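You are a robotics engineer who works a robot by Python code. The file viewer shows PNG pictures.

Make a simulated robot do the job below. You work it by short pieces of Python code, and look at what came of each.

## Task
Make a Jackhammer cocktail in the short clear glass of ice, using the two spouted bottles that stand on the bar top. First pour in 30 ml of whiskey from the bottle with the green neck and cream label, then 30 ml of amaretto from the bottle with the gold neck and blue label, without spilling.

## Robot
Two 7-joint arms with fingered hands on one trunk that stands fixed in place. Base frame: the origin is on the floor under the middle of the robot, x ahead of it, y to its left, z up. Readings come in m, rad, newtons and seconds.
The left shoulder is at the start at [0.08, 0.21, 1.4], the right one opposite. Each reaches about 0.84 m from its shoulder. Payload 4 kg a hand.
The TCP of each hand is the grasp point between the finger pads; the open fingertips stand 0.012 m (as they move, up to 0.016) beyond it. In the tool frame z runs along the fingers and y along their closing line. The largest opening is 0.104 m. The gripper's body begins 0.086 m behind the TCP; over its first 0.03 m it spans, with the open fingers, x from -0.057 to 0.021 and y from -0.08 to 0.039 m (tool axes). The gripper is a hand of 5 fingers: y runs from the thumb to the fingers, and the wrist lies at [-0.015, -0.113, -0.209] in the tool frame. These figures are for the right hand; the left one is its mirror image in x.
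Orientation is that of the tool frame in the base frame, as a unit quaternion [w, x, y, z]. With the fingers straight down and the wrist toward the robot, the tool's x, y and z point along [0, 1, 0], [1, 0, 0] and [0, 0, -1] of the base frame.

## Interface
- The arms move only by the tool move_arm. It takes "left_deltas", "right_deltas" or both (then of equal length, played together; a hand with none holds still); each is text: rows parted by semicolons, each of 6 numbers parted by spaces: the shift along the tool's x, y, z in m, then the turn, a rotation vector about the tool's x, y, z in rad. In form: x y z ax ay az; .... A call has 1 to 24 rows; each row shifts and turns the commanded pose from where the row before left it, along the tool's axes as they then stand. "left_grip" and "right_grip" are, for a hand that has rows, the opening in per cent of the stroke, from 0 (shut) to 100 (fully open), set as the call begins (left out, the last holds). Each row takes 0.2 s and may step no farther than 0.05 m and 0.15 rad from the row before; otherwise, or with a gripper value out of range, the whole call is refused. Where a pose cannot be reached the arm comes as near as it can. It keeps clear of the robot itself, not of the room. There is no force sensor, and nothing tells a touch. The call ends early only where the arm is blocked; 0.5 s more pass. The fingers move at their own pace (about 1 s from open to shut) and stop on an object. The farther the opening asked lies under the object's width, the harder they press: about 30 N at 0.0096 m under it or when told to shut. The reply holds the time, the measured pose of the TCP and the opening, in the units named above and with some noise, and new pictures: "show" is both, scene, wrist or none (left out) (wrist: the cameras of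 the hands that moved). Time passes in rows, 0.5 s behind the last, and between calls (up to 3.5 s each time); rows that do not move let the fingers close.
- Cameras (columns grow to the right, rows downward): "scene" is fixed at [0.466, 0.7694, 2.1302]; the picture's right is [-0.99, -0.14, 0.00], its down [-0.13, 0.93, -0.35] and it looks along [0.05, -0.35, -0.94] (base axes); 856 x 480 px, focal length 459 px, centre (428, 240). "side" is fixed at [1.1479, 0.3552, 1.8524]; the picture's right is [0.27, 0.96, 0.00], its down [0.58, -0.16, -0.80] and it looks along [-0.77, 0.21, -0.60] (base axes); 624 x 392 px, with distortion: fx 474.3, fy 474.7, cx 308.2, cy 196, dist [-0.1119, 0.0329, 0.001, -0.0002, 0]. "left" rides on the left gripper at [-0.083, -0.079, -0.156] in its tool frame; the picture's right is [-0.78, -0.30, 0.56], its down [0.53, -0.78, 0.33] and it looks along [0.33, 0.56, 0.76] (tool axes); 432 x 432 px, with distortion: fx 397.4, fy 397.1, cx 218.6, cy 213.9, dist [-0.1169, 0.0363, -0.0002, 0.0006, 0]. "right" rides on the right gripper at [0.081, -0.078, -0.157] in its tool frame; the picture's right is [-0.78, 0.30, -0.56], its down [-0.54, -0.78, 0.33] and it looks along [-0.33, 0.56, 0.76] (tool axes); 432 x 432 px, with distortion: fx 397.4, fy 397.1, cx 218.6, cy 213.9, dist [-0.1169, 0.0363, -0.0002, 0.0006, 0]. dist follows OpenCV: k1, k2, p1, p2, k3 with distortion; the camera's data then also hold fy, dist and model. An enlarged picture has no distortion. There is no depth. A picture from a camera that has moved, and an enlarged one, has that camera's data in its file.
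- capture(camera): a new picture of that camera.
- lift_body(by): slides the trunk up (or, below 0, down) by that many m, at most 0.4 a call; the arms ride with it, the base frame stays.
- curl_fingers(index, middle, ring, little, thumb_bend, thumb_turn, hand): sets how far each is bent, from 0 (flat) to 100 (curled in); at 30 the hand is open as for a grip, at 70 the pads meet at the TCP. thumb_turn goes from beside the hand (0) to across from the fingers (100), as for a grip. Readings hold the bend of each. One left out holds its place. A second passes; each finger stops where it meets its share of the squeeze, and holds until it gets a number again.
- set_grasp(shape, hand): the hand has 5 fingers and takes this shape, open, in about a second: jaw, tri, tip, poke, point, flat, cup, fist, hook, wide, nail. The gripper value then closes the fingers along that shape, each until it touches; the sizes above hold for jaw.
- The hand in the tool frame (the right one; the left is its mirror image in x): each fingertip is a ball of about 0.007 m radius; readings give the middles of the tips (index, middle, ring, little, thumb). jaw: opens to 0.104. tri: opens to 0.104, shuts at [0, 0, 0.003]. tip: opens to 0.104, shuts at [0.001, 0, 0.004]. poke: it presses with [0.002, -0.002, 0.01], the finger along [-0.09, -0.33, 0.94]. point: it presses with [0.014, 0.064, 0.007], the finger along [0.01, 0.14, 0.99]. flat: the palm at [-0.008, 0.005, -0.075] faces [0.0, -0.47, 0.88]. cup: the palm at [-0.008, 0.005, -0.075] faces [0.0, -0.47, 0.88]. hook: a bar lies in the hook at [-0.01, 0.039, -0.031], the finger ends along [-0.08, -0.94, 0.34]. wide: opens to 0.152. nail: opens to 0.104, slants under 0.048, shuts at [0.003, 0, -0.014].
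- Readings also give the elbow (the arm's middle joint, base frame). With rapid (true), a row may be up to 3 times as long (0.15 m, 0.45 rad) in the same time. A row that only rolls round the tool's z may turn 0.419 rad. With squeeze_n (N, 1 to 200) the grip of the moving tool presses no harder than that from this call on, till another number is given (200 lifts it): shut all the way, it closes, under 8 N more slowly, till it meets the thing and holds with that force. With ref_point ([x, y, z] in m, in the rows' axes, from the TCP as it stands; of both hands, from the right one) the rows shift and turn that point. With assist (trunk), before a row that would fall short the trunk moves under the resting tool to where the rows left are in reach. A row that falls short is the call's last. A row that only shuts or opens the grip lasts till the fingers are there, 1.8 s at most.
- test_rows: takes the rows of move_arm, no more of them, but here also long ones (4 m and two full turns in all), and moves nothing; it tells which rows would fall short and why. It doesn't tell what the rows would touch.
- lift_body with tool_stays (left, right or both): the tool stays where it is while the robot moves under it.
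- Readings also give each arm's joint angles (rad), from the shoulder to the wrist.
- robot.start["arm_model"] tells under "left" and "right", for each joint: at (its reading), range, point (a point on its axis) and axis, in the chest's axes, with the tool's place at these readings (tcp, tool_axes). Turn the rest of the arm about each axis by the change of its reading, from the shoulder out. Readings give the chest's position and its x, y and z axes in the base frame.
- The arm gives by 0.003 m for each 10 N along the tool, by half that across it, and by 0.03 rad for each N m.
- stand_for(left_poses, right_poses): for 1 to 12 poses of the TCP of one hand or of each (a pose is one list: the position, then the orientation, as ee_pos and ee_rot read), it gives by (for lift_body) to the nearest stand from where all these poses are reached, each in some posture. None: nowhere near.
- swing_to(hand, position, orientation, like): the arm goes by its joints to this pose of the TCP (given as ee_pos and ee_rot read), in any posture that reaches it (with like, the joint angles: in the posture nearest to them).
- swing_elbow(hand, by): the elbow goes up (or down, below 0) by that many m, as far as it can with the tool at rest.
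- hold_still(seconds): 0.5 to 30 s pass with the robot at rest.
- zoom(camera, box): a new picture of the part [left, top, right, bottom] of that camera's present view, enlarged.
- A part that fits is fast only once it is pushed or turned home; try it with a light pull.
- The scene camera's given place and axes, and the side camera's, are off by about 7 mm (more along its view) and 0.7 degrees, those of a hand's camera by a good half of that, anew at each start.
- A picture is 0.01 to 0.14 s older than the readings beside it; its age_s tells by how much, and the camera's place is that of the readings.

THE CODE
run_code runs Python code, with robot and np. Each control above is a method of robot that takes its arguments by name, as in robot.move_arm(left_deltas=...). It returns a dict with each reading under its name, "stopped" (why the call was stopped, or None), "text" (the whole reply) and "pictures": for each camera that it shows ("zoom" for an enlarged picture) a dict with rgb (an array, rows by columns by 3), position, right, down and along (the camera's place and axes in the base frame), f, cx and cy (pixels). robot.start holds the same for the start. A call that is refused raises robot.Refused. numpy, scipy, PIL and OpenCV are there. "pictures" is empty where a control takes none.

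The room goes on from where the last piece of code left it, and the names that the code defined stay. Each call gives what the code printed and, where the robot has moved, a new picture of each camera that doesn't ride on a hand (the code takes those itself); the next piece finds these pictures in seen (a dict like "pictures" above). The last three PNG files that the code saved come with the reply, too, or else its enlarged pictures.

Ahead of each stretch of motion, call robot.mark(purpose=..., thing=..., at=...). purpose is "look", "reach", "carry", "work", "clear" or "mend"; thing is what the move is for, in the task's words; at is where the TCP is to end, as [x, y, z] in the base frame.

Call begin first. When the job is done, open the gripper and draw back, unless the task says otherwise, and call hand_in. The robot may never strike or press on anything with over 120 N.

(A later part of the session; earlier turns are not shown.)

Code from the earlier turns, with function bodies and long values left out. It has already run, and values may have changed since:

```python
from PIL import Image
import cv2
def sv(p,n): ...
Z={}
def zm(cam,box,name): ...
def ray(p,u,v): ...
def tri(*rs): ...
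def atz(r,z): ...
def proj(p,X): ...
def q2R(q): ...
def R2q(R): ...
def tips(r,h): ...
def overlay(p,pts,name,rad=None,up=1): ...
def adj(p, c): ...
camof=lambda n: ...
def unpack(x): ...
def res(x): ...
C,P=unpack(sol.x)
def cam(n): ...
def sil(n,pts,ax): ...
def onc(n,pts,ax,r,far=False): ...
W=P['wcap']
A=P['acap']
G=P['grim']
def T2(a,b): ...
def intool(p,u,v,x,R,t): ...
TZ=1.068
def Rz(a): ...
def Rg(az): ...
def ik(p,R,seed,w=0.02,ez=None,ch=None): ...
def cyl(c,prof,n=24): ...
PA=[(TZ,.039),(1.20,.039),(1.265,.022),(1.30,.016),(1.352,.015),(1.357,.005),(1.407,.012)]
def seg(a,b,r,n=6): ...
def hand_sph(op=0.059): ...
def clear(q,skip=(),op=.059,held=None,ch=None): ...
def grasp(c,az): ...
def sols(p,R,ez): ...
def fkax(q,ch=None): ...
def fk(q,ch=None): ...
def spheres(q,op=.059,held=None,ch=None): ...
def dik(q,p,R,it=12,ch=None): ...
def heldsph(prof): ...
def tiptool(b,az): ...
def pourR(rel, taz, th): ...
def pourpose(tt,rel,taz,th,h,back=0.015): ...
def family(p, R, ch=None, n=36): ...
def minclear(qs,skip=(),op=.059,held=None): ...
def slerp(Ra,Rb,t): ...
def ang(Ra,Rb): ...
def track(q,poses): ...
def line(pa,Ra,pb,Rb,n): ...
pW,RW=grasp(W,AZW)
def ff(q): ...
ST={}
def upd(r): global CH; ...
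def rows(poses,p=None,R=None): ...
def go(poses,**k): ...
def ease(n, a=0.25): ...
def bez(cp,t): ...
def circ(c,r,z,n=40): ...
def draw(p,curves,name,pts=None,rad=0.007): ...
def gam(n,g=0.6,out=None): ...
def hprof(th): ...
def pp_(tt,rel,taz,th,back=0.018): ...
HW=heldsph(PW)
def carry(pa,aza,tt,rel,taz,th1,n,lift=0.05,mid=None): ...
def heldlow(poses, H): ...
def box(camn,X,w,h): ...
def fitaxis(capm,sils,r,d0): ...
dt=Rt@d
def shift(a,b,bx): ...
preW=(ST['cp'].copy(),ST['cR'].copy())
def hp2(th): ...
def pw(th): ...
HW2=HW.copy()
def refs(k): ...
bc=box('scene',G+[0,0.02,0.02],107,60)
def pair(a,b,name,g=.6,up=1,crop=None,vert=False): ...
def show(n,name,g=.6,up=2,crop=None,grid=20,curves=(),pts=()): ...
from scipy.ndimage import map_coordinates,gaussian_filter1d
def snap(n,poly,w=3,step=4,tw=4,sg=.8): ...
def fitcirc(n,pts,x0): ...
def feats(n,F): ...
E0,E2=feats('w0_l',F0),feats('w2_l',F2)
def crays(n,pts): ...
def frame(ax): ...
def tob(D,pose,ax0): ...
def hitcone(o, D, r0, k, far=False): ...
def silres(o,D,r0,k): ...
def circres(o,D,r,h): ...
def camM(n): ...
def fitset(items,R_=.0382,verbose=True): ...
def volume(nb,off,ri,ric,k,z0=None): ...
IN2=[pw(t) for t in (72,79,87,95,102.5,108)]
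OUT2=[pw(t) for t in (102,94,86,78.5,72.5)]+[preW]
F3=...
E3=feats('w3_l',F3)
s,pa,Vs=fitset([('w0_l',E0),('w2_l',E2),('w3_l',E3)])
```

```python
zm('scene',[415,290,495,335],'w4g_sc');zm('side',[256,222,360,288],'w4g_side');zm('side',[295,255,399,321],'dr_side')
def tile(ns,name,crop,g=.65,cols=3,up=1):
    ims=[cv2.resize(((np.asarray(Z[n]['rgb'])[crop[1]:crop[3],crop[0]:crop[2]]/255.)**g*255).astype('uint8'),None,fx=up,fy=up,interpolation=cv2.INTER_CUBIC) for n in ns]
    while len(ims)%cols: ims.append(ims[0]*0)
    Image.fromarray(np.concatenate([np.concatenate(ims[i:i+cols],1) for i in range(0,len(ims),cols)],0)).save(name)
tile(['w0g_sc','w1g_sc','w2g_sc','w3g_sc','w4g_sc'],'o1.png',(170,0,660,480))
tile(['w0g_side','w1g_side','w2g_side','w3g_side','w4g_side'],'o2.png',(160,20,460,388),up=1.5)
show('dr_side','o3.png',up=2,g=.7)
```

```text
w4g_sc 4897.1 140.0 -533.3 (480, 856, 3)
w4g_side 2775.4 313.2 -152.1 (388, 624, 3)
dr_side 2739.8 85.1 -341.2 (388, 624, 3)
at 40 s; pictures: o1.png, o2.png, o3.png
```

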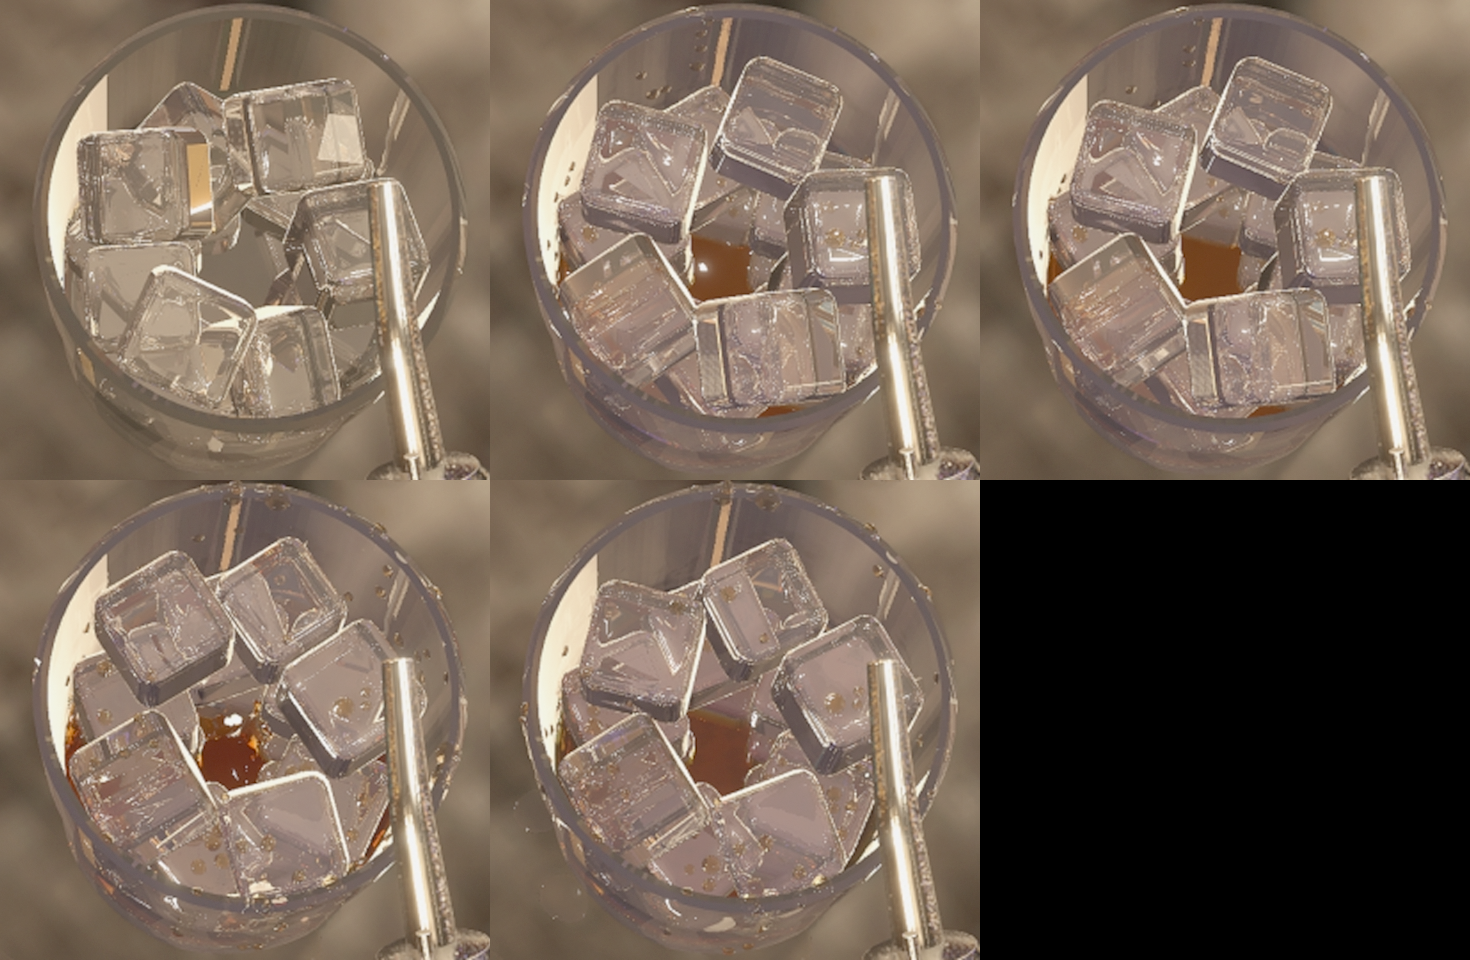

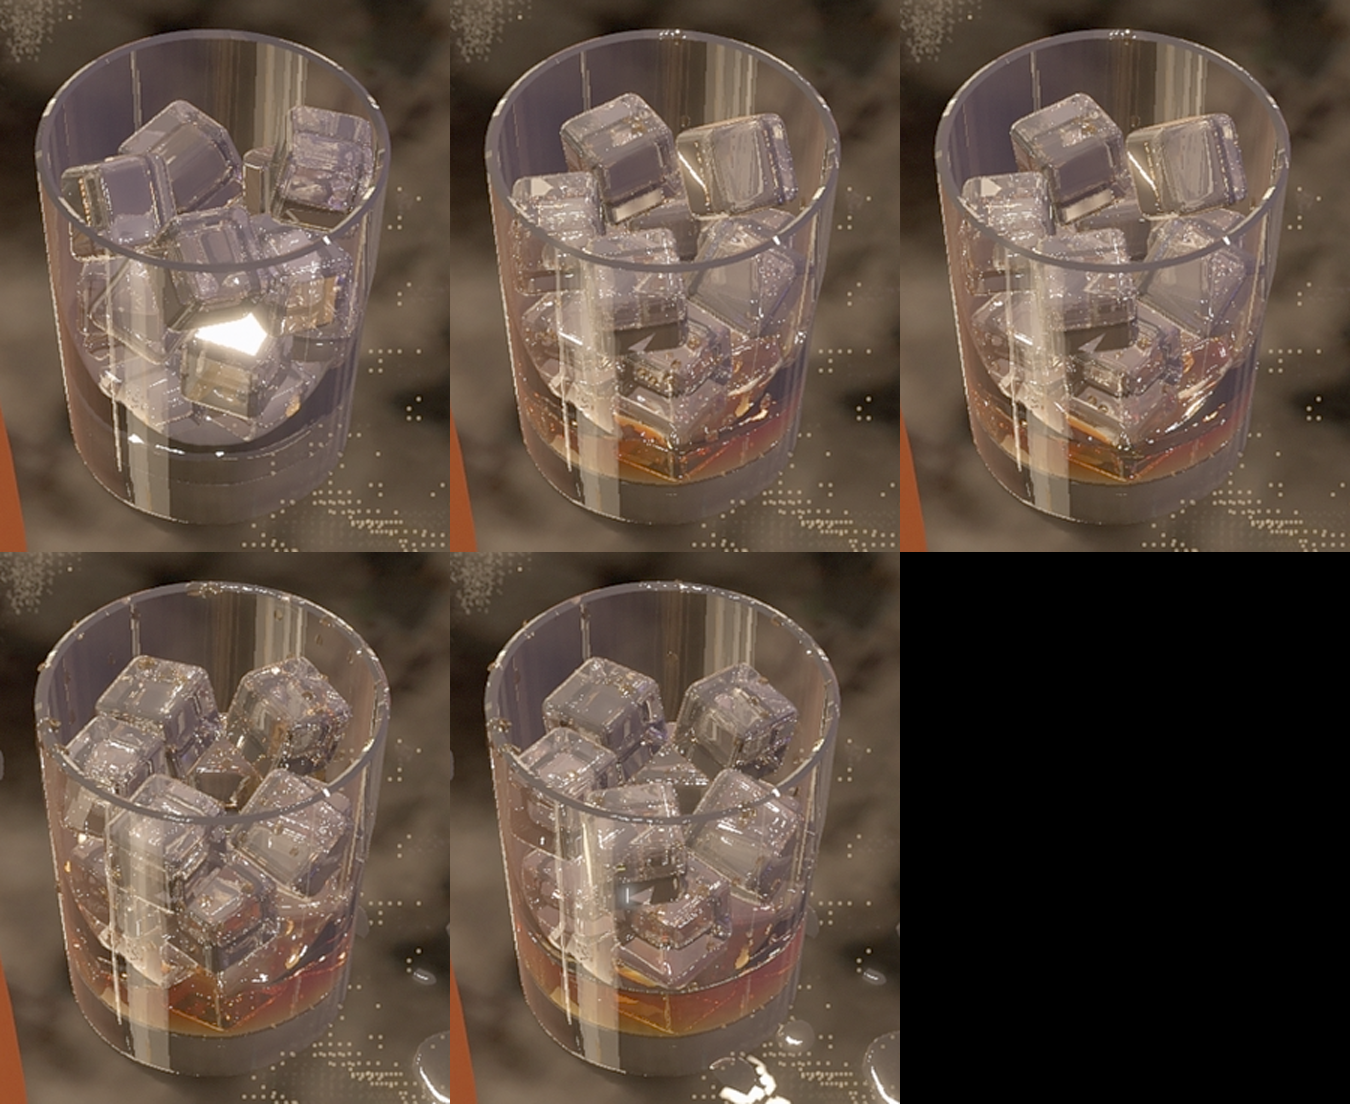

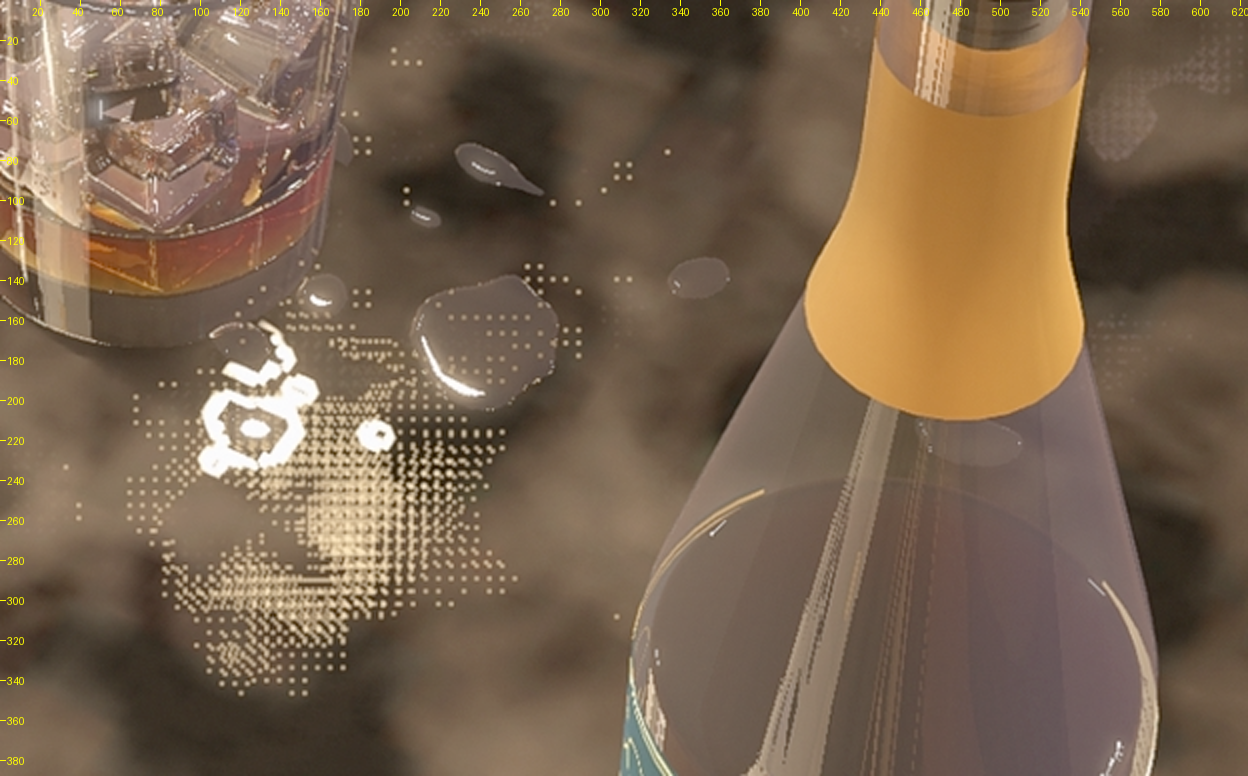

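```python
def low(pose,dz): return (pose[0]-np.array([0,0,dz]),pose[1])
ths=(72,79,87,95,102.5,108,102,94,86,78.5,72.5)
DASH=[low(pw(t),0.008*np.clip((t-72)/15,0,1)) for t in ths]+[preW]
def align(R,dt):
    a=R@dt;a/=np.linalg.norm(a);c=np.cross(a,[0,0,1.]);s=np.linalg.norm(c);return cv2.Rodrigues(c/s*np.arcsin(s))[0]@R
baseT=np.array([0.108,-0.0062,-0.002])
Rp=align(RW,dt);pp0=np.array([W[0],W[1],TZ])-Rp@baseT
hov=pp0+[0,0,0.02]
def back(pre,hov,Rp,n,mid=None,lift=0.03):
    out=[]
    for t in ease(n):
        cps=[pre[0],pre[0]+[0,0,lift]]+([] if mid is None else [mid])+[hov+[0,0,lift*1.6],hov]
        out.append((bez(cps,t),slerp(pre[1],Rp,min(1,t/0.93))))
    return out
BK=back(preW,hov,Rp,17)
qs,e=track(ST['q'],DASH+BK);mc=minclear(qs,('whisky',),.04,HW2);print(e,mc,heldlow(BK,HW))
assert e<1e-3 and min(v[0] for v in mc.values())>0.018
zm('scene',[385,265,545,365],'sp5_sc')
robot.mark(purpose='work',thing='pour whiskey into the glass of ice, the last 5 ml',at=[float(x) for x in DASH[5][0]])
r=go(DASH)
zm('left',[170,90,432,352],'w5_l');zm('side',[256,222,360,288],'w5g_side')
robot.mark(purpose='carry',thing='whiskey bottle, back to its place',at=[float(x) for x in pp0])
r=go(BK);print(r['left_bend'])
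zm('scene',[410,390,520,480],'h_sc');zm('side',[345,110,465,270],'h_side');zm('side',[355,160,459,226],'h5_side');zm('side',[256,222,360,288],'w6g_side');zm('scene',[385,265,545,365],'sp6_sc')
hcv=[circ(W,.0151,1.36),circ(W,.0204,1.2837),circ(W,.038,TZ+.02)]
draw(cam('h_sc'),hcv,'o1.png');draw(cam('h_side'),hcv,'o2.png')
show('w5_l','o3.png')
for n in ('o1','o2','o3'): Image.open(n+'.png').save(n+'.png')
```

```text
4.9367666937506e-05 {'straw': (0.031, 'fore'), 'glass': (0.023, 'held')} [0.044 0.044 0.043 0.042 0.042 0.042 0.042 0.041 0.041 0.039 0.038 0.035 0.032 0.027 0.022 0.018 0.016]
sp5_sc 2203.7 250.4 -120.0 (480, 856, 3)
t 42.6 stop None p [0.3688 0.7624 1.1813] err mm [ 0.2 -0.2 -0.5] rot [-0.004  0.005  0.001] w 0.0564 q [ 1.    1.24  1.58  0.87  0.13 -1.53 -1.4 ] elb [0.2542, 0.4366, 1.3055] chest z 1.4027
w5_l 626.4 78.9 203.8 (432, 432, 3)
w5g_side 2775.4 313.2 -152.1 (388, 624, 3)
t 46.5 stop None p [0.4161 0.794  1.1949] err mm [-1.2  0.8 -0.7] rot [0.002 0.008 0.003] w 0.0564 q [ 0.66  1.42  2.16  1.13  0.3  -0.96 -0.79] elb [0.3254, 0.381, 1.3699] chest z 1.4011
[47.0, 47.0, 46.0, 48.0, 52.0, 100.0]
h_sc 2448.5 230.7 -800.0 (480, 856, 3)
h_side 1134.0 77.3 209.0 (388, 624, 3)
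h5_side 2761.0 -269.0 211.9 (388, 624, 3)
w6g_side 2775.4 313.2 -152.1 (388, 624, 3)
sp6_sc 2203.7 250.4 -120.0 (480, 856, 3)
at 47 s; pictures: scene, side, o1.png, o2.png, o3.png
```

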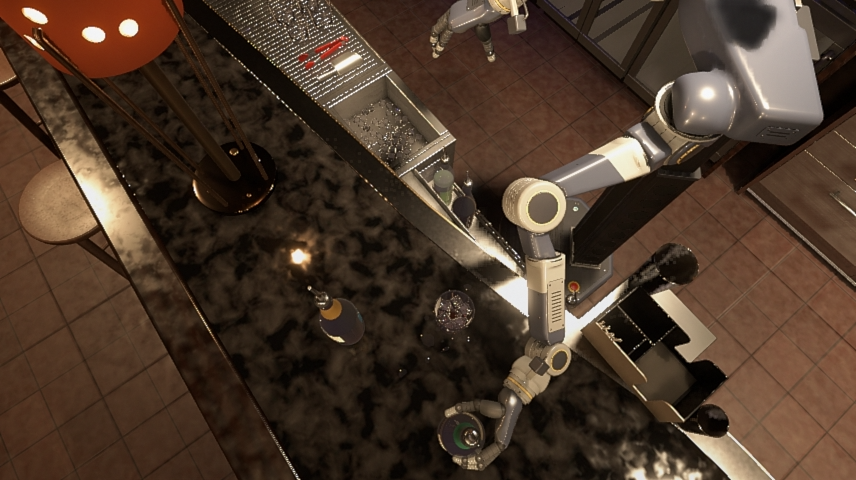

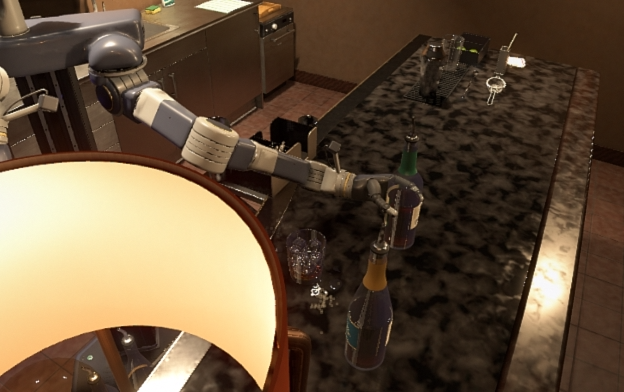

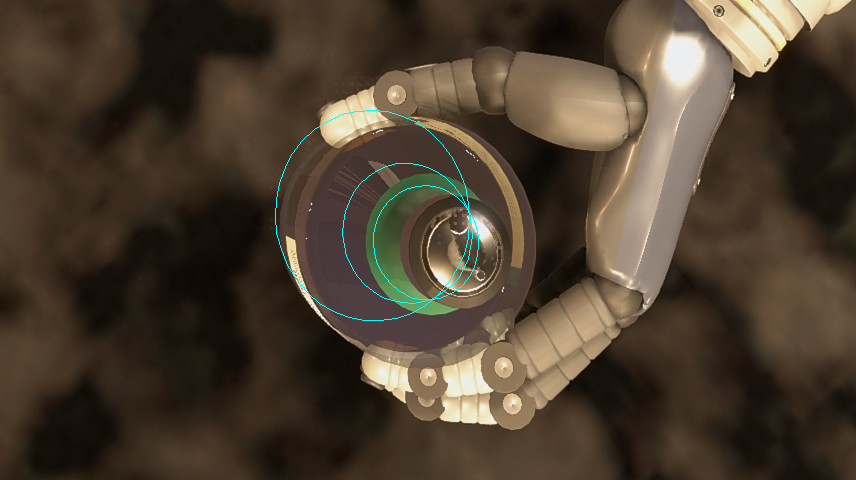

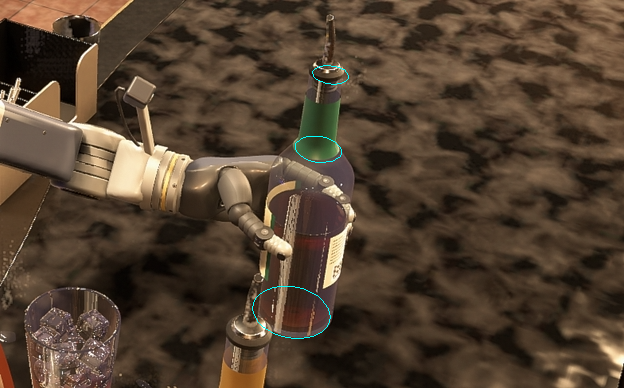

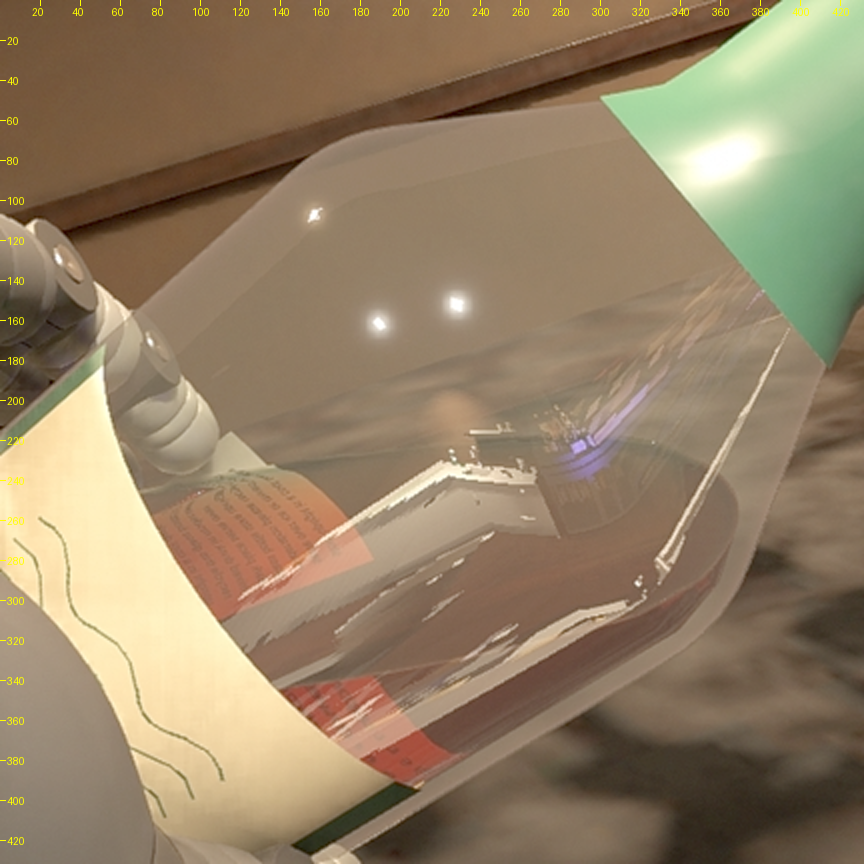

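```python
F5=dict(sleeve=[(303,52),(337,92),(377,141),(411,184)],label=F3['label'],
 cyl=[[(76,147),(139,94)],[(216,397),(334,332)]],cone=[[(205,62),(243,57.5)],[(260,56),(298,52)],[(372,280),(410,191)]],
 icyl=[[(216,389),(328,321)]],icone=[[(361,284),(368,264)]],
 far=[[(85,243),(110,239)],[(145,233),(180,226),(210,222)],[(245,218),(275,217),(305,218),(330,222),(348,230),(363,243)]],near=[[(146,343),(170,339),(200,335),(230,330)]])
E5=feats('w5_l',F5);E5['label']=snap('w5_l',F5['label'],w=6)
s,pa,Vs=fitset([('w0_l',E0),('w2_l',E2),('w3_l',E3),('w5_l',E5)]);dV=Vs[0]-np.array(Vs);print(dV)
capn,e_=tri(ray(cam('h_sc'),462,251),ray(cam('h_side'),328,68));print(capn,e_,capn-W)
if 28.5<dV[-1]:
    basen=np.array([W[0]-.002,W[1]+.002,capn[2]-(W[2]-TZ)]);ax=(capn-basen)/np.linalg.norm(capn-basen)
    Rc=ST['cR'];pc=ST['cp'];bT=Rc.T@(basen-pc);Rp2=align(Rc,Rc.T@ax);print('tilt',np.degrees(ang(Rc,Rp2)),'height',basen[2]-TZ)
    assert 0.012<basen[2]-TZ<0.027 and ang(Rc,Rp2)<0.06
    pp2=np.array([W[0],W[1],TZ-0.0005])-Rp2@bT
    r=go([(pc+(pp2-pc)*t,slerp(Rc,Rp2,min(1,t*1.5))) for t in (.25,.55,.8,.94,1)])
    zm('side',[355,172,459,238],'lv6_side');zm('side',[350,188,454,254],'w_ref2');zm('scene',[410,400,510,456],'lv6_sc')
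    pair('w_ref','w_ref2','o1.png',up=1.5,crop=(100,0,450,388))
tile(['w4g_side','w5g_side','w6g_side'],'o2.png',(160,20,460,388),up=1.5)
pair('sp5_sc','sp6_sc','o3.png',g=.65,crop=(100,0,700,480))
```

```text
[ 0.0635  0.0204 -0.6965  0.0642  0.036   0.061 ] 578.0549733865143
[ 0.0214  0.0159  0.1733 -0.0063  0.0098  0.0055  0.0024  0.0009] tilt 63.04 off 0.00088 V 506.7 {'sleeve': 0.02, 'label': 0.02, 'cyl': 0.03, 'cone': 0.05, 'icyl': 0.02, 'icone': 0.03, 'far': 0.08, 'near': 0.05}
[ 0.0215  0.0165  0.1729 -0.0071  0.0035  0.0059 -0.0045 -0.0011] tilt 63.03 off -0.00113 V 490.8 {'sleeve': 0.01, 'label': 0.02, 'cyl': 0.03, 'cone': 0.04, 'icyl': 0.01, 'icone': 0.02, 'far': 0.12, 'near': 0.04}
[ 0.0208  0.0169  0.1727 -0.0151  0.0109  0.0078 -0.0042 -0.0024] tilt 62.61 off -0.0024 V 481.2 {'sleeve': 0.02, 'label': 0.01, 'cyl': 0.03, 'cone': 0.06, 'icyl': 0.02, 'icone': 0.03, 'far': 0.07, 'near': 0.05}
[ 0.0207  0.0168  0.1726 -0.0111  0.0161 -0.0033 -0.025  -0.0033] tilt 61.0 off -0.00326 V 476.7 {'sleeve': 0.03, 'label': 0.02, 'cyl': 0.04, 'cone': 0.04, 'icyl': 0.02, 'icone': 0.07, 'far': 0.12, 'near': 0.16}
[ 0.     15.9295 25.5298 30.042 ]
[0.3977 0.7882 1.3608] [0.0007, 0.0007] [-0.01    0.0014  0.0152]
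tilt 1.66306298273114 height 0.01523832753497456
t 48.0 stop None p [0.4222 0.7916 1.1782] err mm [-0.4  0.2 -1.3] rot [ 0.001 -0.     0.   ] w 0.0568 q [ 0.66  1.39  2.15  1.1   0.32 -0.93 -0.82] elb [0.3269, 0.3787, 1.3597] chest z 1.4011
lv6_side 2761.0 -268.7 141.6 (388, 624, 3)
w_ref2 2761.0 -239.6 47.1 (388, 624, 3)
lv6_sc 3929.9 154.1 -1369.3 (480, 856, 3)
at 48 s; pictures: scene, side, o1.png, o2.png, o3.png
```

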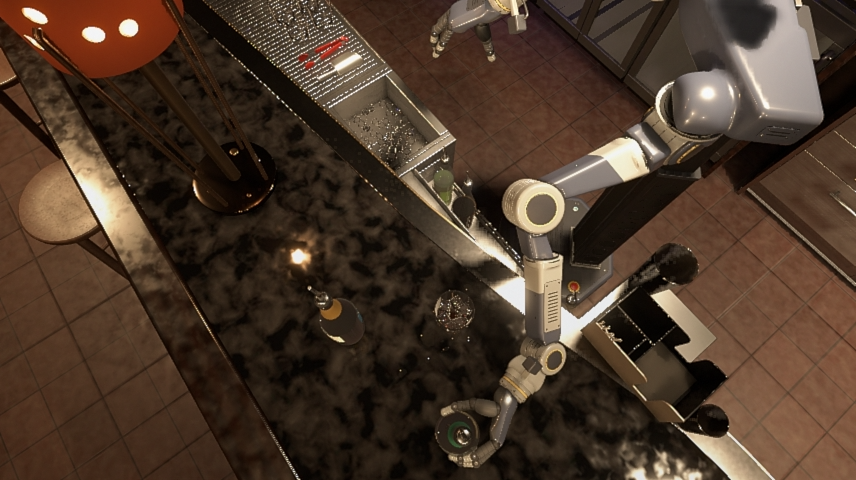

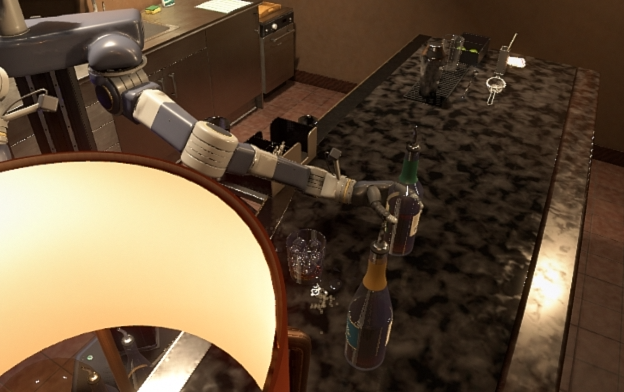

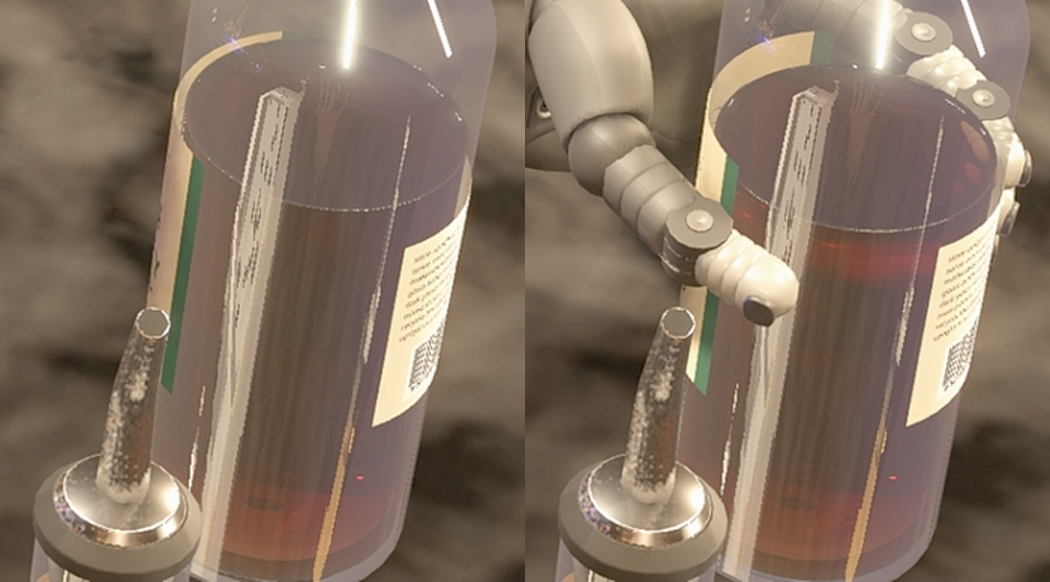

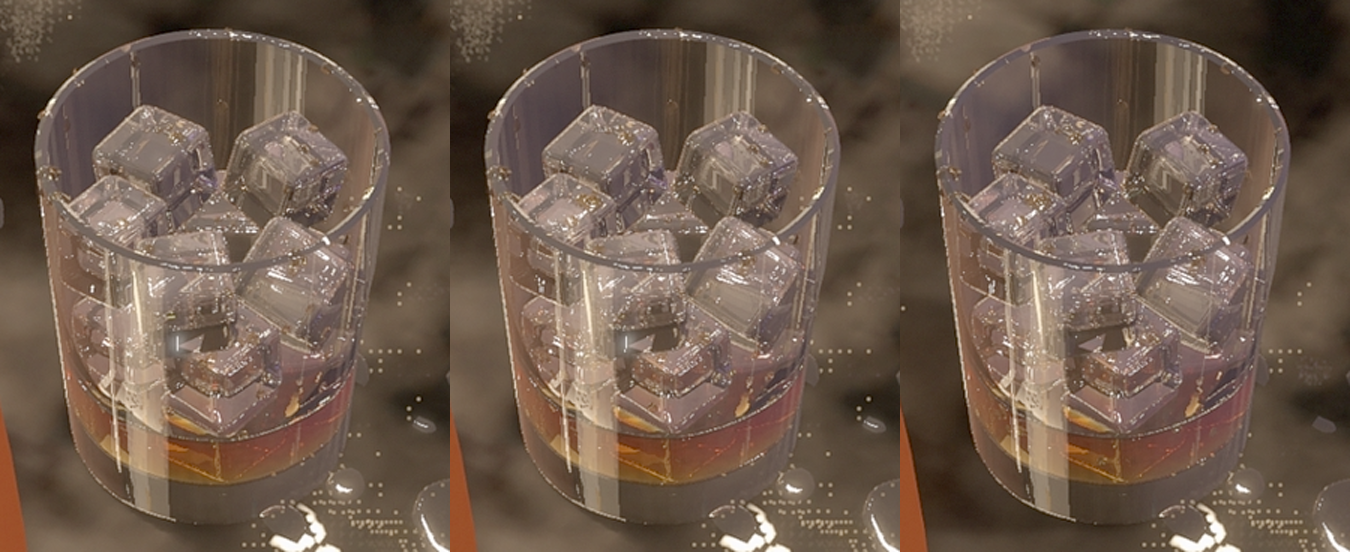

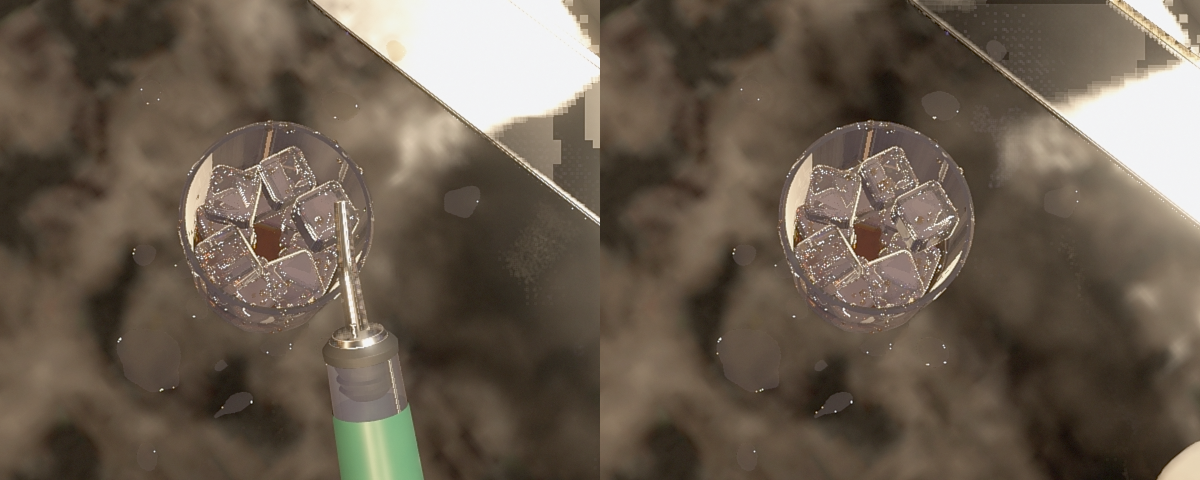

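```python
zm('side',[355,172,459,238],'lv7_side');zm('side',[256,222,360,288],'w7g_side')
def dashline(n,poly,w=3):
    # bright thin line: ridge finder
    im=cv2.cvtColor(np.ascontiguousarray(Z[n]['rgb']),cv2.COLOR_RGB2GRAY).astype(float);poly=np.array(poly,float);out=[]
    for a,b in zip(poly,poly[1:]):
        L=np.linalg.norm(b-a);t=(b-a)/L;nn=np.array([-t[1],t[0]])
        for s_ in np.arange(2,L,4):
            c=a+t*s_;o=np.arange(-w-3,w+3.01,.1);k=np.arange(-4,5);X=c+o[:,None,None]*nn+k[None,:,None]*t
            pr=map_coordinates(im,[X[...,1],X[...,0]],order=1).mean(1);g=-gaussian_filter1d(pr,9,order=2);g[np.abs(o)>w]=-1e9;out.append(c+nn*o[g.argmax()])
    return np.array(out)
near0=[(262,229),(280,233),(300,234),(320,232),(340,227),(358,219)];far0=[(200,146),(215,134),(232,126),(255,121)]
res_={}
for n,dv,du in (('lv0_side',0,0),('lv7_side',14,-1.5)):
    a=dashline(n,np.array(near0)+(du,dv));b=snap(n,np.array(far0)+(du*.3,dv+1),w=4)
    sl=snap(n,[(255,38),(259,50),(270,61),(288,69),(311,72),(335,70),(355,62),(365,50)]);lt=snap(n,[(195,143),(210,129),(230,119),(255,114)])
    sc_=fitcirc(n,sl,[W[0],W[1],1.264,.02])[0];ctr=np.array([W[0],sc_[1]])
    f_=lambda pts,r,far:np.median([onc(n,[p_+.5],ctr,r,far)[0] for p_ in pts])
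    def oncf(pts,r,far):
        o_=[]
        for u,v in pts:
            o,d_=ray(cam(n),u+.5,v+.5);e_=o[:2]-ctr;A_=d_[:2]@d_[:2];B_=e_@d_[:2];C_=e_@e_-r*r;t=(-B_+(1 if far else -1)*np.sqrt(max(B_*B_-A_*C_,0)))/A_;o_.append((o+t*d_)[2])
        return float(np.median(o_))
    res_[n]=(oncf(a,.0357,False),oncf(b,.0357,True),oncf(lt,.0384,True),sc_[2]);print(n,np.round(res_[n],5),sc_)
    show(n,n+'x.png',crop=(150,0,450,300),up=3,pts=np.r_[a,b,lt,sl])
dd=np.array(res_['lv0_side'])-res_['lv7_side'];print(dd*1000,'ml',((dd[0]+dd[1])/2-(dd[2]+dd[3])/2)*np.pi*.0358**2*1e6)
tile(['w0g_side','w2g_side','w4g_side','w7g_side'],'o1.png',(200,260,400,380),up=4,cols=2)
```

```text
lv7_side 2761.0 -268.7 141.6 (388, 624, 3)
w7g_side 2775.4 313.2 -152.1 (388, 624, 3)
lv0_side [1.2004 1.2002 1.2007 1.2637] [0.4078 0.7868 1.2637 0.0204]
lv7_side [1.1931 1.1913 1.2003 1.2614] [0.4078 0.7892 1.2614 0.0179]
[7.2832 8.8968 0.4014 2.2867] ml 27.161756459755033
at 48 s; pictures: lv0_sidex.png, lv7_sidex.png, o1.png
```

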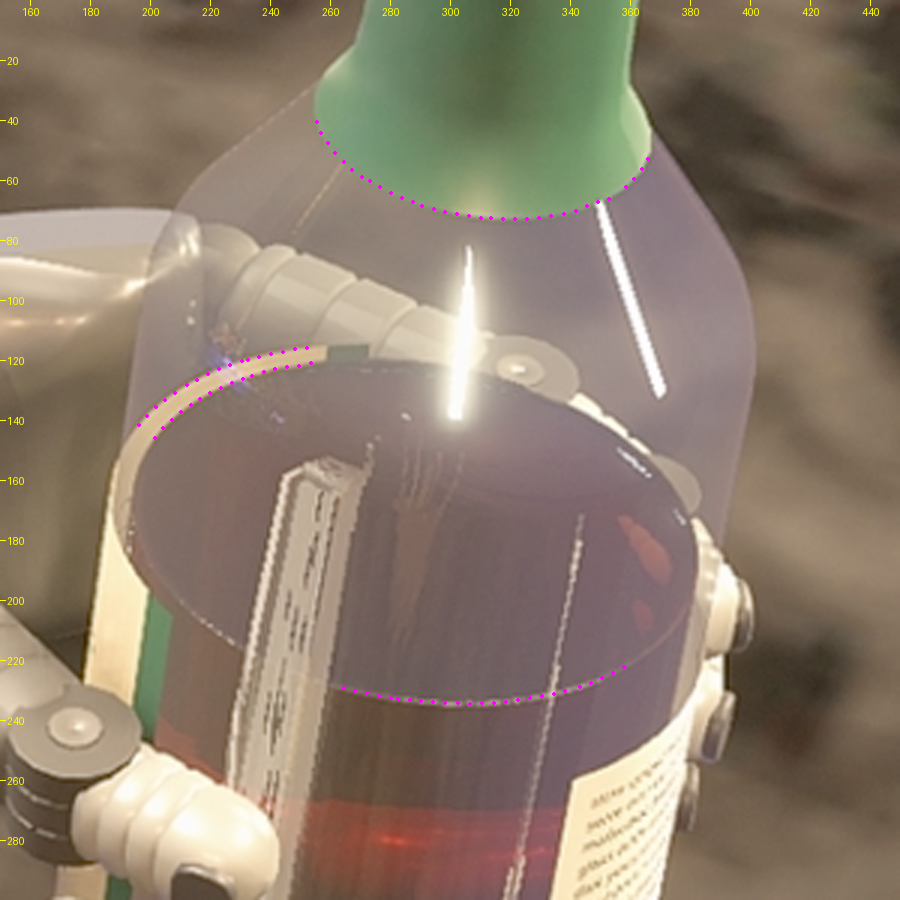

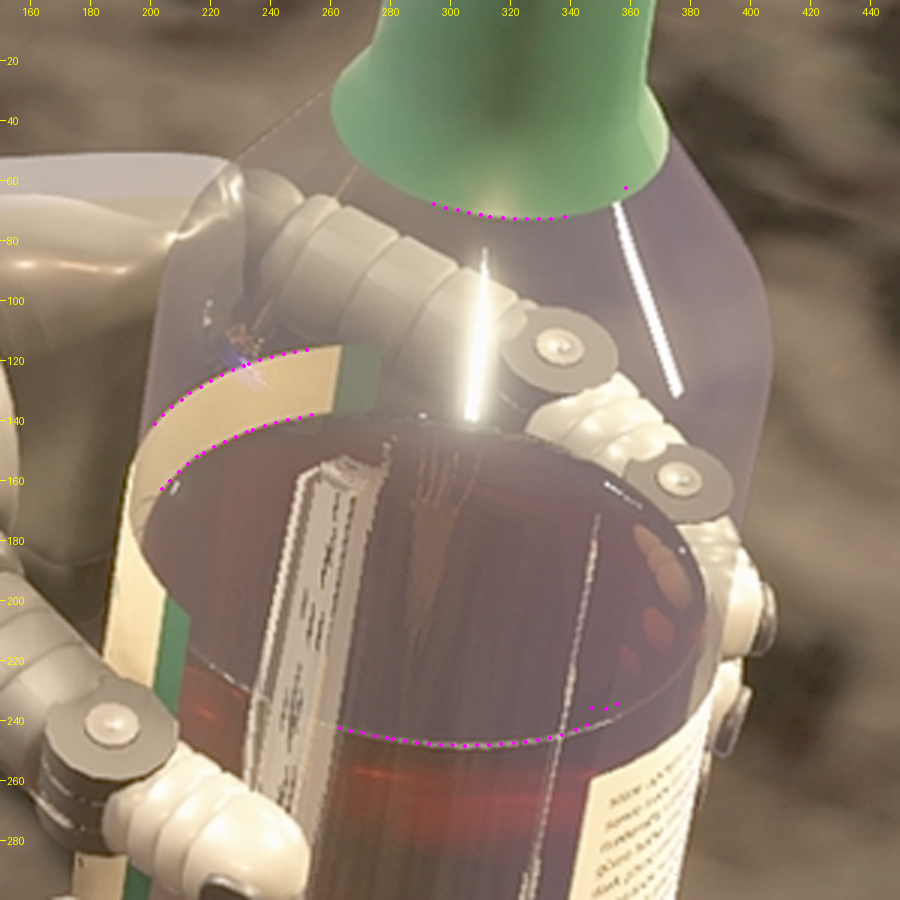

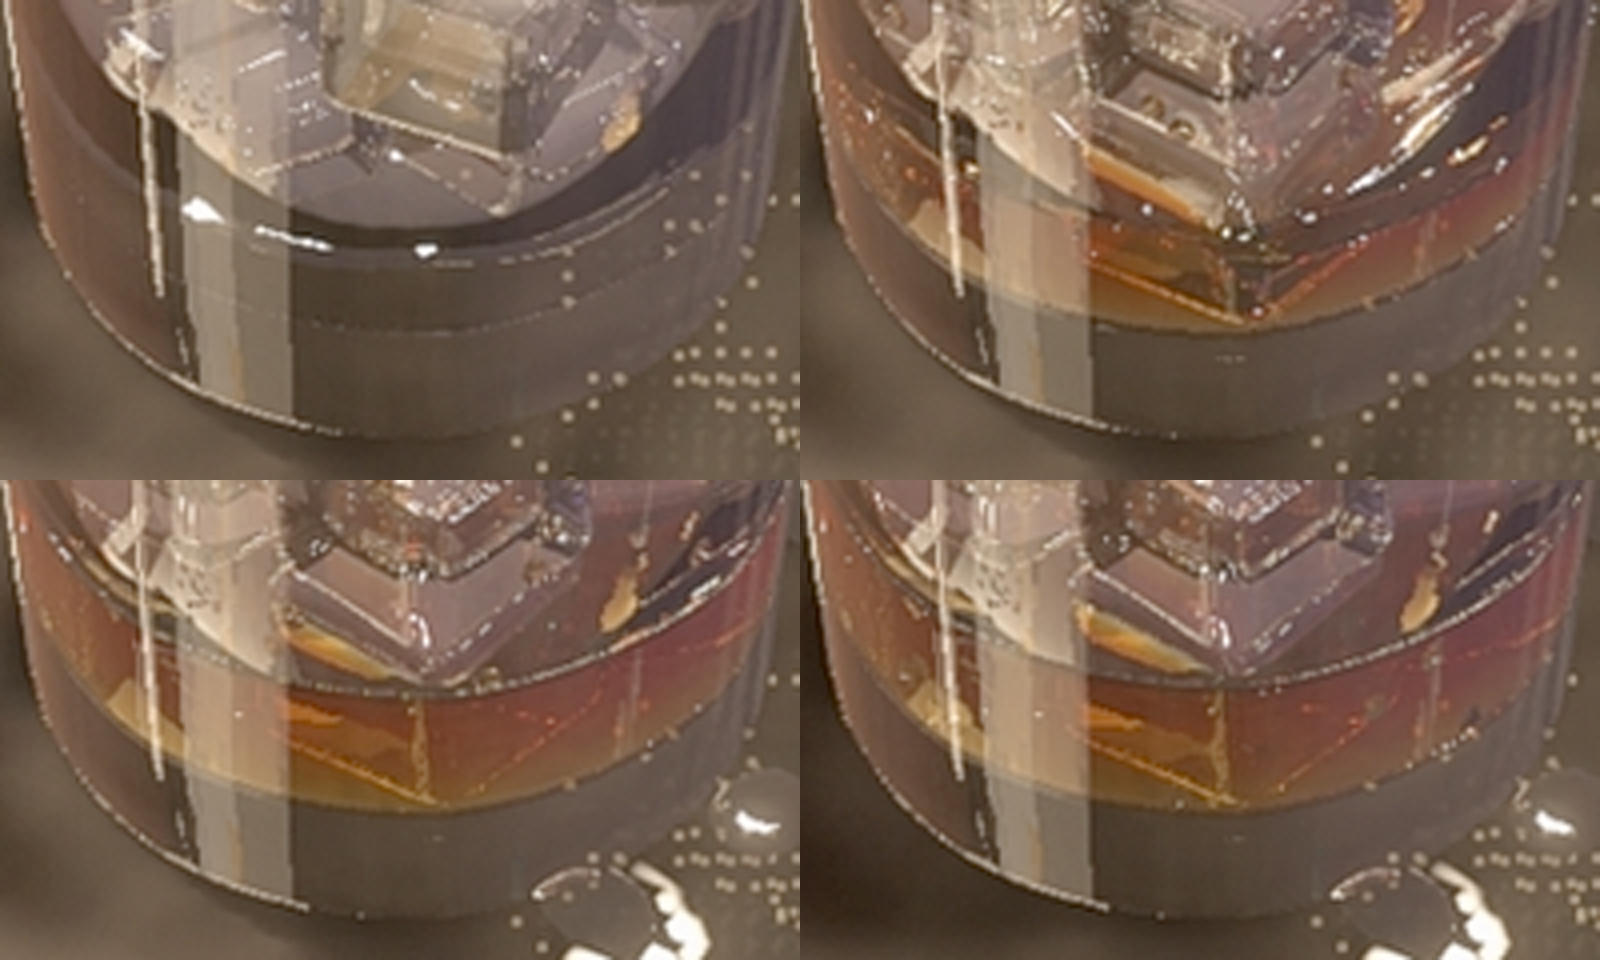

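```python
t1,_=tri(ray(cam('p1_sc'),446,250),ray(cam('p1_side'),338,157));print('tip at dwell',t1-G,_)
for v_,(u2,v2) in (('mid',(300,200)),('end',(279,234))):
    best=min(((tri(ray(cam('p1_sc'),*(np.array([446,250])+(np.array([408,160])-[446,250])*s_)),ray(cam('p1_side'),u2,v2)),s_) for s_ in np.linspace(0,1.4,29)),key=lambda x:x[0][1][0]);print(v_,best[0][0]-G,best[0][1],best[1])
print('gap',atz(ray(cam('w4g_sc'),398,272),1.097)-G,'top gap',atz(ray(cam('w4g_sc'),400,265),1.14)-G)
GH=0.10;DEP=0.014
AZA=22;pA,RA=grasp(A,AZA);ttA=RA.T@(P['atip']-pA);print(ttA)
HA=heldsph(PA)
qA,e=dik(np.array([0.15,1.3,2.1,0.7,1.3,-.6,-1.7]),pA,RA,it=40);print(np.round(qA,2),e,clear(qA,('amar',)))
def hp3(th): return np.interp(th,[60,63,70,77,84,92,100,125],[.128,.113,.082,.054,.030,.020,.018,.018])
for rel in (28,35,42):
  for taz in (-45,-50,-55):
    ps=[pourpose(ttA,rel,taz,th,hp3(th),0.018) for th in (63,70,77,84,92,100,106)]
    q,e=dik(np.array([0.72,1.2,1.6,1.45,.19,-1.48,-1.4]),*ps[0],it=40);qs,e=track(q,ps)
    print(rel,taz,round(e,4),np.round(qs[3],2),np.round(fk(qs[3])[2][3],2),minclear(qs,('amar',),.042,HA))
```

```text
tip at dwell [-0.004   0.0203  0.0177] [0.0005, 0.0005]
mid [0.0035 0.0022 0.0035] [0.0001, 0.0001] 0.6499999999999999
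end [ 0.0078 -0.0084 -0.0098] [0.0001, 0.0001] 0.9999999999999999
gap [ 0.0016 -0.0022 -0.0643] top gap [ 0.0025  0.0054 -0.0213]
[-0.2363 -0.0073 -0.0059]
[ 0.18  1.3   2.27  0.61  1.58 -0.67 -1.94] 4.5083090790625755e-06 {'glass': (0.028, 'plate'), 'bar': (0.026, 'plate')}
28 -45 0.0 [ 0.75  1.14  1.48  1.46 -0.   -1.47 -1.37] [0.29 0.38 1.27] {'whisky': (0.058, 'hand'), 'caddy': (0.058, 'wrist'), 'straw': (0.024, 'fore'), 'bar': (0.063, 'hand'), 'glass': (0.021, 'held')}
28 -50 0.0 [ 0.82  1.17  1.45  1.32 -0.02 -1.48 -1.39] [0.28 0.4  1.28] {'whisky': (0.037, 'hand'), 'caddy': (0.068, 'wrist'), 'straw': (0.028, 'fore'), 'bar': (0.063, 'hand'), 'glass': (0.021, 'held')}
28 -55 0.0 [ 0.88  1.19  1.41  1.18 -0.03 -1.47 -1.42] [0.27 0.41 1.29] {'whisky': (0.017, 'hand'), 'straw': (0.037, 'fore'), 'bar': (0.063, 'hand'), 'glass': (0.02, 'held')}
35 -45 0.0001 [ 0.73  1.12  1.56  1.48  0.14 -1.47 -1.46] [0.3  0.38 1.27] {'whisky': (0.061, 'hand'), 'caddy': (0.034, 'wrist'), 'straw': (0.001, 'wrist'), 'bar': (0.059, 'hand'), 'glass': (0.021, 'held')}
35 -50 0.0 [ 0.8   1.14  1.52  1.35  0.12 -1.48 -1.48] [0.29 0.39 1.28] {'whisky': (0.04, 'hand'), 'caddy': (0.042, 'wrist'), 'straw': (0.01, 'fore'), 'bar': (0.059, 'hand'), 'glass': (0.021, 'held')}
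35 -55 0.0 [ 0.87  1.17  1.49  1.2   0.1  -1.48 -1.5 ] [0.27 0.41 1.28] {'whisky': (0.02, 'hand'), 'caddy': (0.057, 'wrist'), 'straw': (0.017, 'fore'), 'bar': (0.059, 'hand'), 'glass': (0.021, 'held')}
42 -45 0.0 [ 0.72  1.1   1.64  1.49  0.28 -1.47 -1.55] [0.3  0.38 1.27] {'whisky': (0.064, 'hand'), 'caddy': (0.01, 'wrist'), 'straw': (-0.022, 'wrist'), 'bar': (0.057, 'hand'), 'glass': (0.021, 'held')}
42 -50 0.0001 [ 0.8   1.12  1.6   1.35  0.25 -1.48 -1.57] [0.28 0.39 1.27] {'whisky': (0.044, 'hand'), 'caddy': (0.016, 'wrist'), 'straw': (-0.007, 'fore'), 'bar': (0.057, 'hand'), 'glass': (0.021, 'held')}
42 -55 0.0 [ 0.87  1.15  1.56  1.21  0.22 -1.49 -1.59] [0.27 0.41 1.28] {'whisky': (0.024, 'hand'), 'caddy': (0.031, 'wrist'), 'straw': (-0.002, 'fore'), 'bar': (0.057, 'hand'), 'glass': (0.021, 'held')}
at 48 s; pictures: none, as the robot has not moved
```

```python
from scipy.interpolate import CubicSpline
GH=0.117;DEP=0.014;AZA=24;pA,RA=grasp(A,AZA);ttA=RA.T@(P['atip']-pA);HA=heldsph(PA)
ppA=pA-0.062*RA[:,2]+[0,0,0.075]
def spline(wps,n,a=.22):
    wps=np.array(wps);s_=np.r_[0,np.cumsum(np.linalg.norm(np.diff(wps,axis=0),axis=1))];cs=CubicSpline(s_/s_[-1],wps,bc_type='natural');tt_=ease(n,a);return cs(tt_),tt_
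pc,Rc=ST['cp'],ST['cR'];zW=RW[:,2]
wp=[pc,pc-0.035*zW+[0,0,0.04],pc-0.075*zW+[0.003,-0.012,0.105],[0.385,0.68,1.305],[0.49,0.595,1.30],ppA]
ps,tt_=spline(wp,20);TR1=[(p_,slerp(Rc,RA,np.clip((t-.2)/.7,0,1))) for p_,t in zip(ps,tt_)]
qs,e=track(ST['q'],TR1)
for i in range(0,20,1): print(i,np.round(TR1[i][0],3),clear(qs[i]))
IA=[(bez([ppA,ppA*.35+pA*.65+[0,0,0.005],pA],t),RA) for t in ease(7)];q2,e2=track(qs[-1],IA);print(e,e2,np.round(q2[-1],2),minclear(q2))
print(np.linalg.norm(np.diff(ps,axis=0),axis=1).max());print(robot.test_rows(left_deltas=rows(TR1+[(pA,RA)]))['text'])
```

```text
0 [0.418 0.79  1.184] {'whisky': (0.006, 'hand'), 'bar': (0.066, 'wrist')}
1 [0.41  0.787 1.194] {'whisky': (0.008, 'hand'), 'straw': (0.065, 'wrist')}
2 [0.397 0.783 1.21 ] {'whisky': (0.013, 'hand'), 'caddy': (0.068, 'wrist'), 'straw': (0.052, 'wrist')}
3 [0.38  0.778 1.233] {'whisky': (0.019, 'hand'), 'caddy': (0.065, 'wrist'), 'straw': (0.037, 'wrist')}
4 [0.363 0.771 1.26 ] {'whisky': (0.032, 'hand'), 'straw': (0.031, 'wrist')}
5 [0.355 0.758 1.283] {'whisky': (0.042, 'hand'), 'straw': (0.034, 'wrist')}
6 [0.357 0.736 1.297] {'whisky': (0.042, 'hand'), 'straw': (0.041, 'wrist')}
7 [0.369 0.707 1.303] {'whisky': (0.036, 'hand'), 'straw': (0.053, 'wrist')}
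8 [0.386 0.678 1.305] {'whisky': (0.041, 'hand')}
9 [0.407 0.652 1.306] {'whisky': (0.055, 'hand')}
10 [0.429 0.63  1.306] {}
11 [0.453 0.613 1.305] {}
12 [0.478 0.6   1.302] {}
13 [0.505 0.591 1.297] {}
14 [0.533 0.586 1.29 ] {}
15 [0.561 0.584 1.282] {'glass': (0.062, 'hand')}
16 [0.588 0.585 1.274] {'amar': (0.065, 'hand'), 'glass': (0.052, 'hand')}
17 [0.608 0.586 1.267] {'amar': (0.051, 'hand'), 'glass': (0.052, 'hand')}
18 [0.622 0.587 1.262] {'amar': (0.043, 'hand'), 'glass': (0.055, 'hand')}
19 [0.629 0.587 1.26 ] {'amar': (0.036, 'hand'), 'glass': (0.058, 'hand')}
3.8901858577830765e-05 1.4841682169704885e-05 [ 0.17  1.35  2.3   0.65  1.61 -0.67 -1.99] {'amar': (0.004, 'hand'), 'glass': (0.034, 'plate'), 'bar': (0.04, 'plate')}
0.03419324709168165
every row is in reach
left fingertips at the last pose, as now bent (base frame): [[0.674, 0.648, 1.189], [0.673, 0.649, 1.173], [0.669, 0.648, 1.156], [0.658, 0.642, 1.141], [0.704, 0.577, 1.184]]
at 48 s; pictures: scene, side
```

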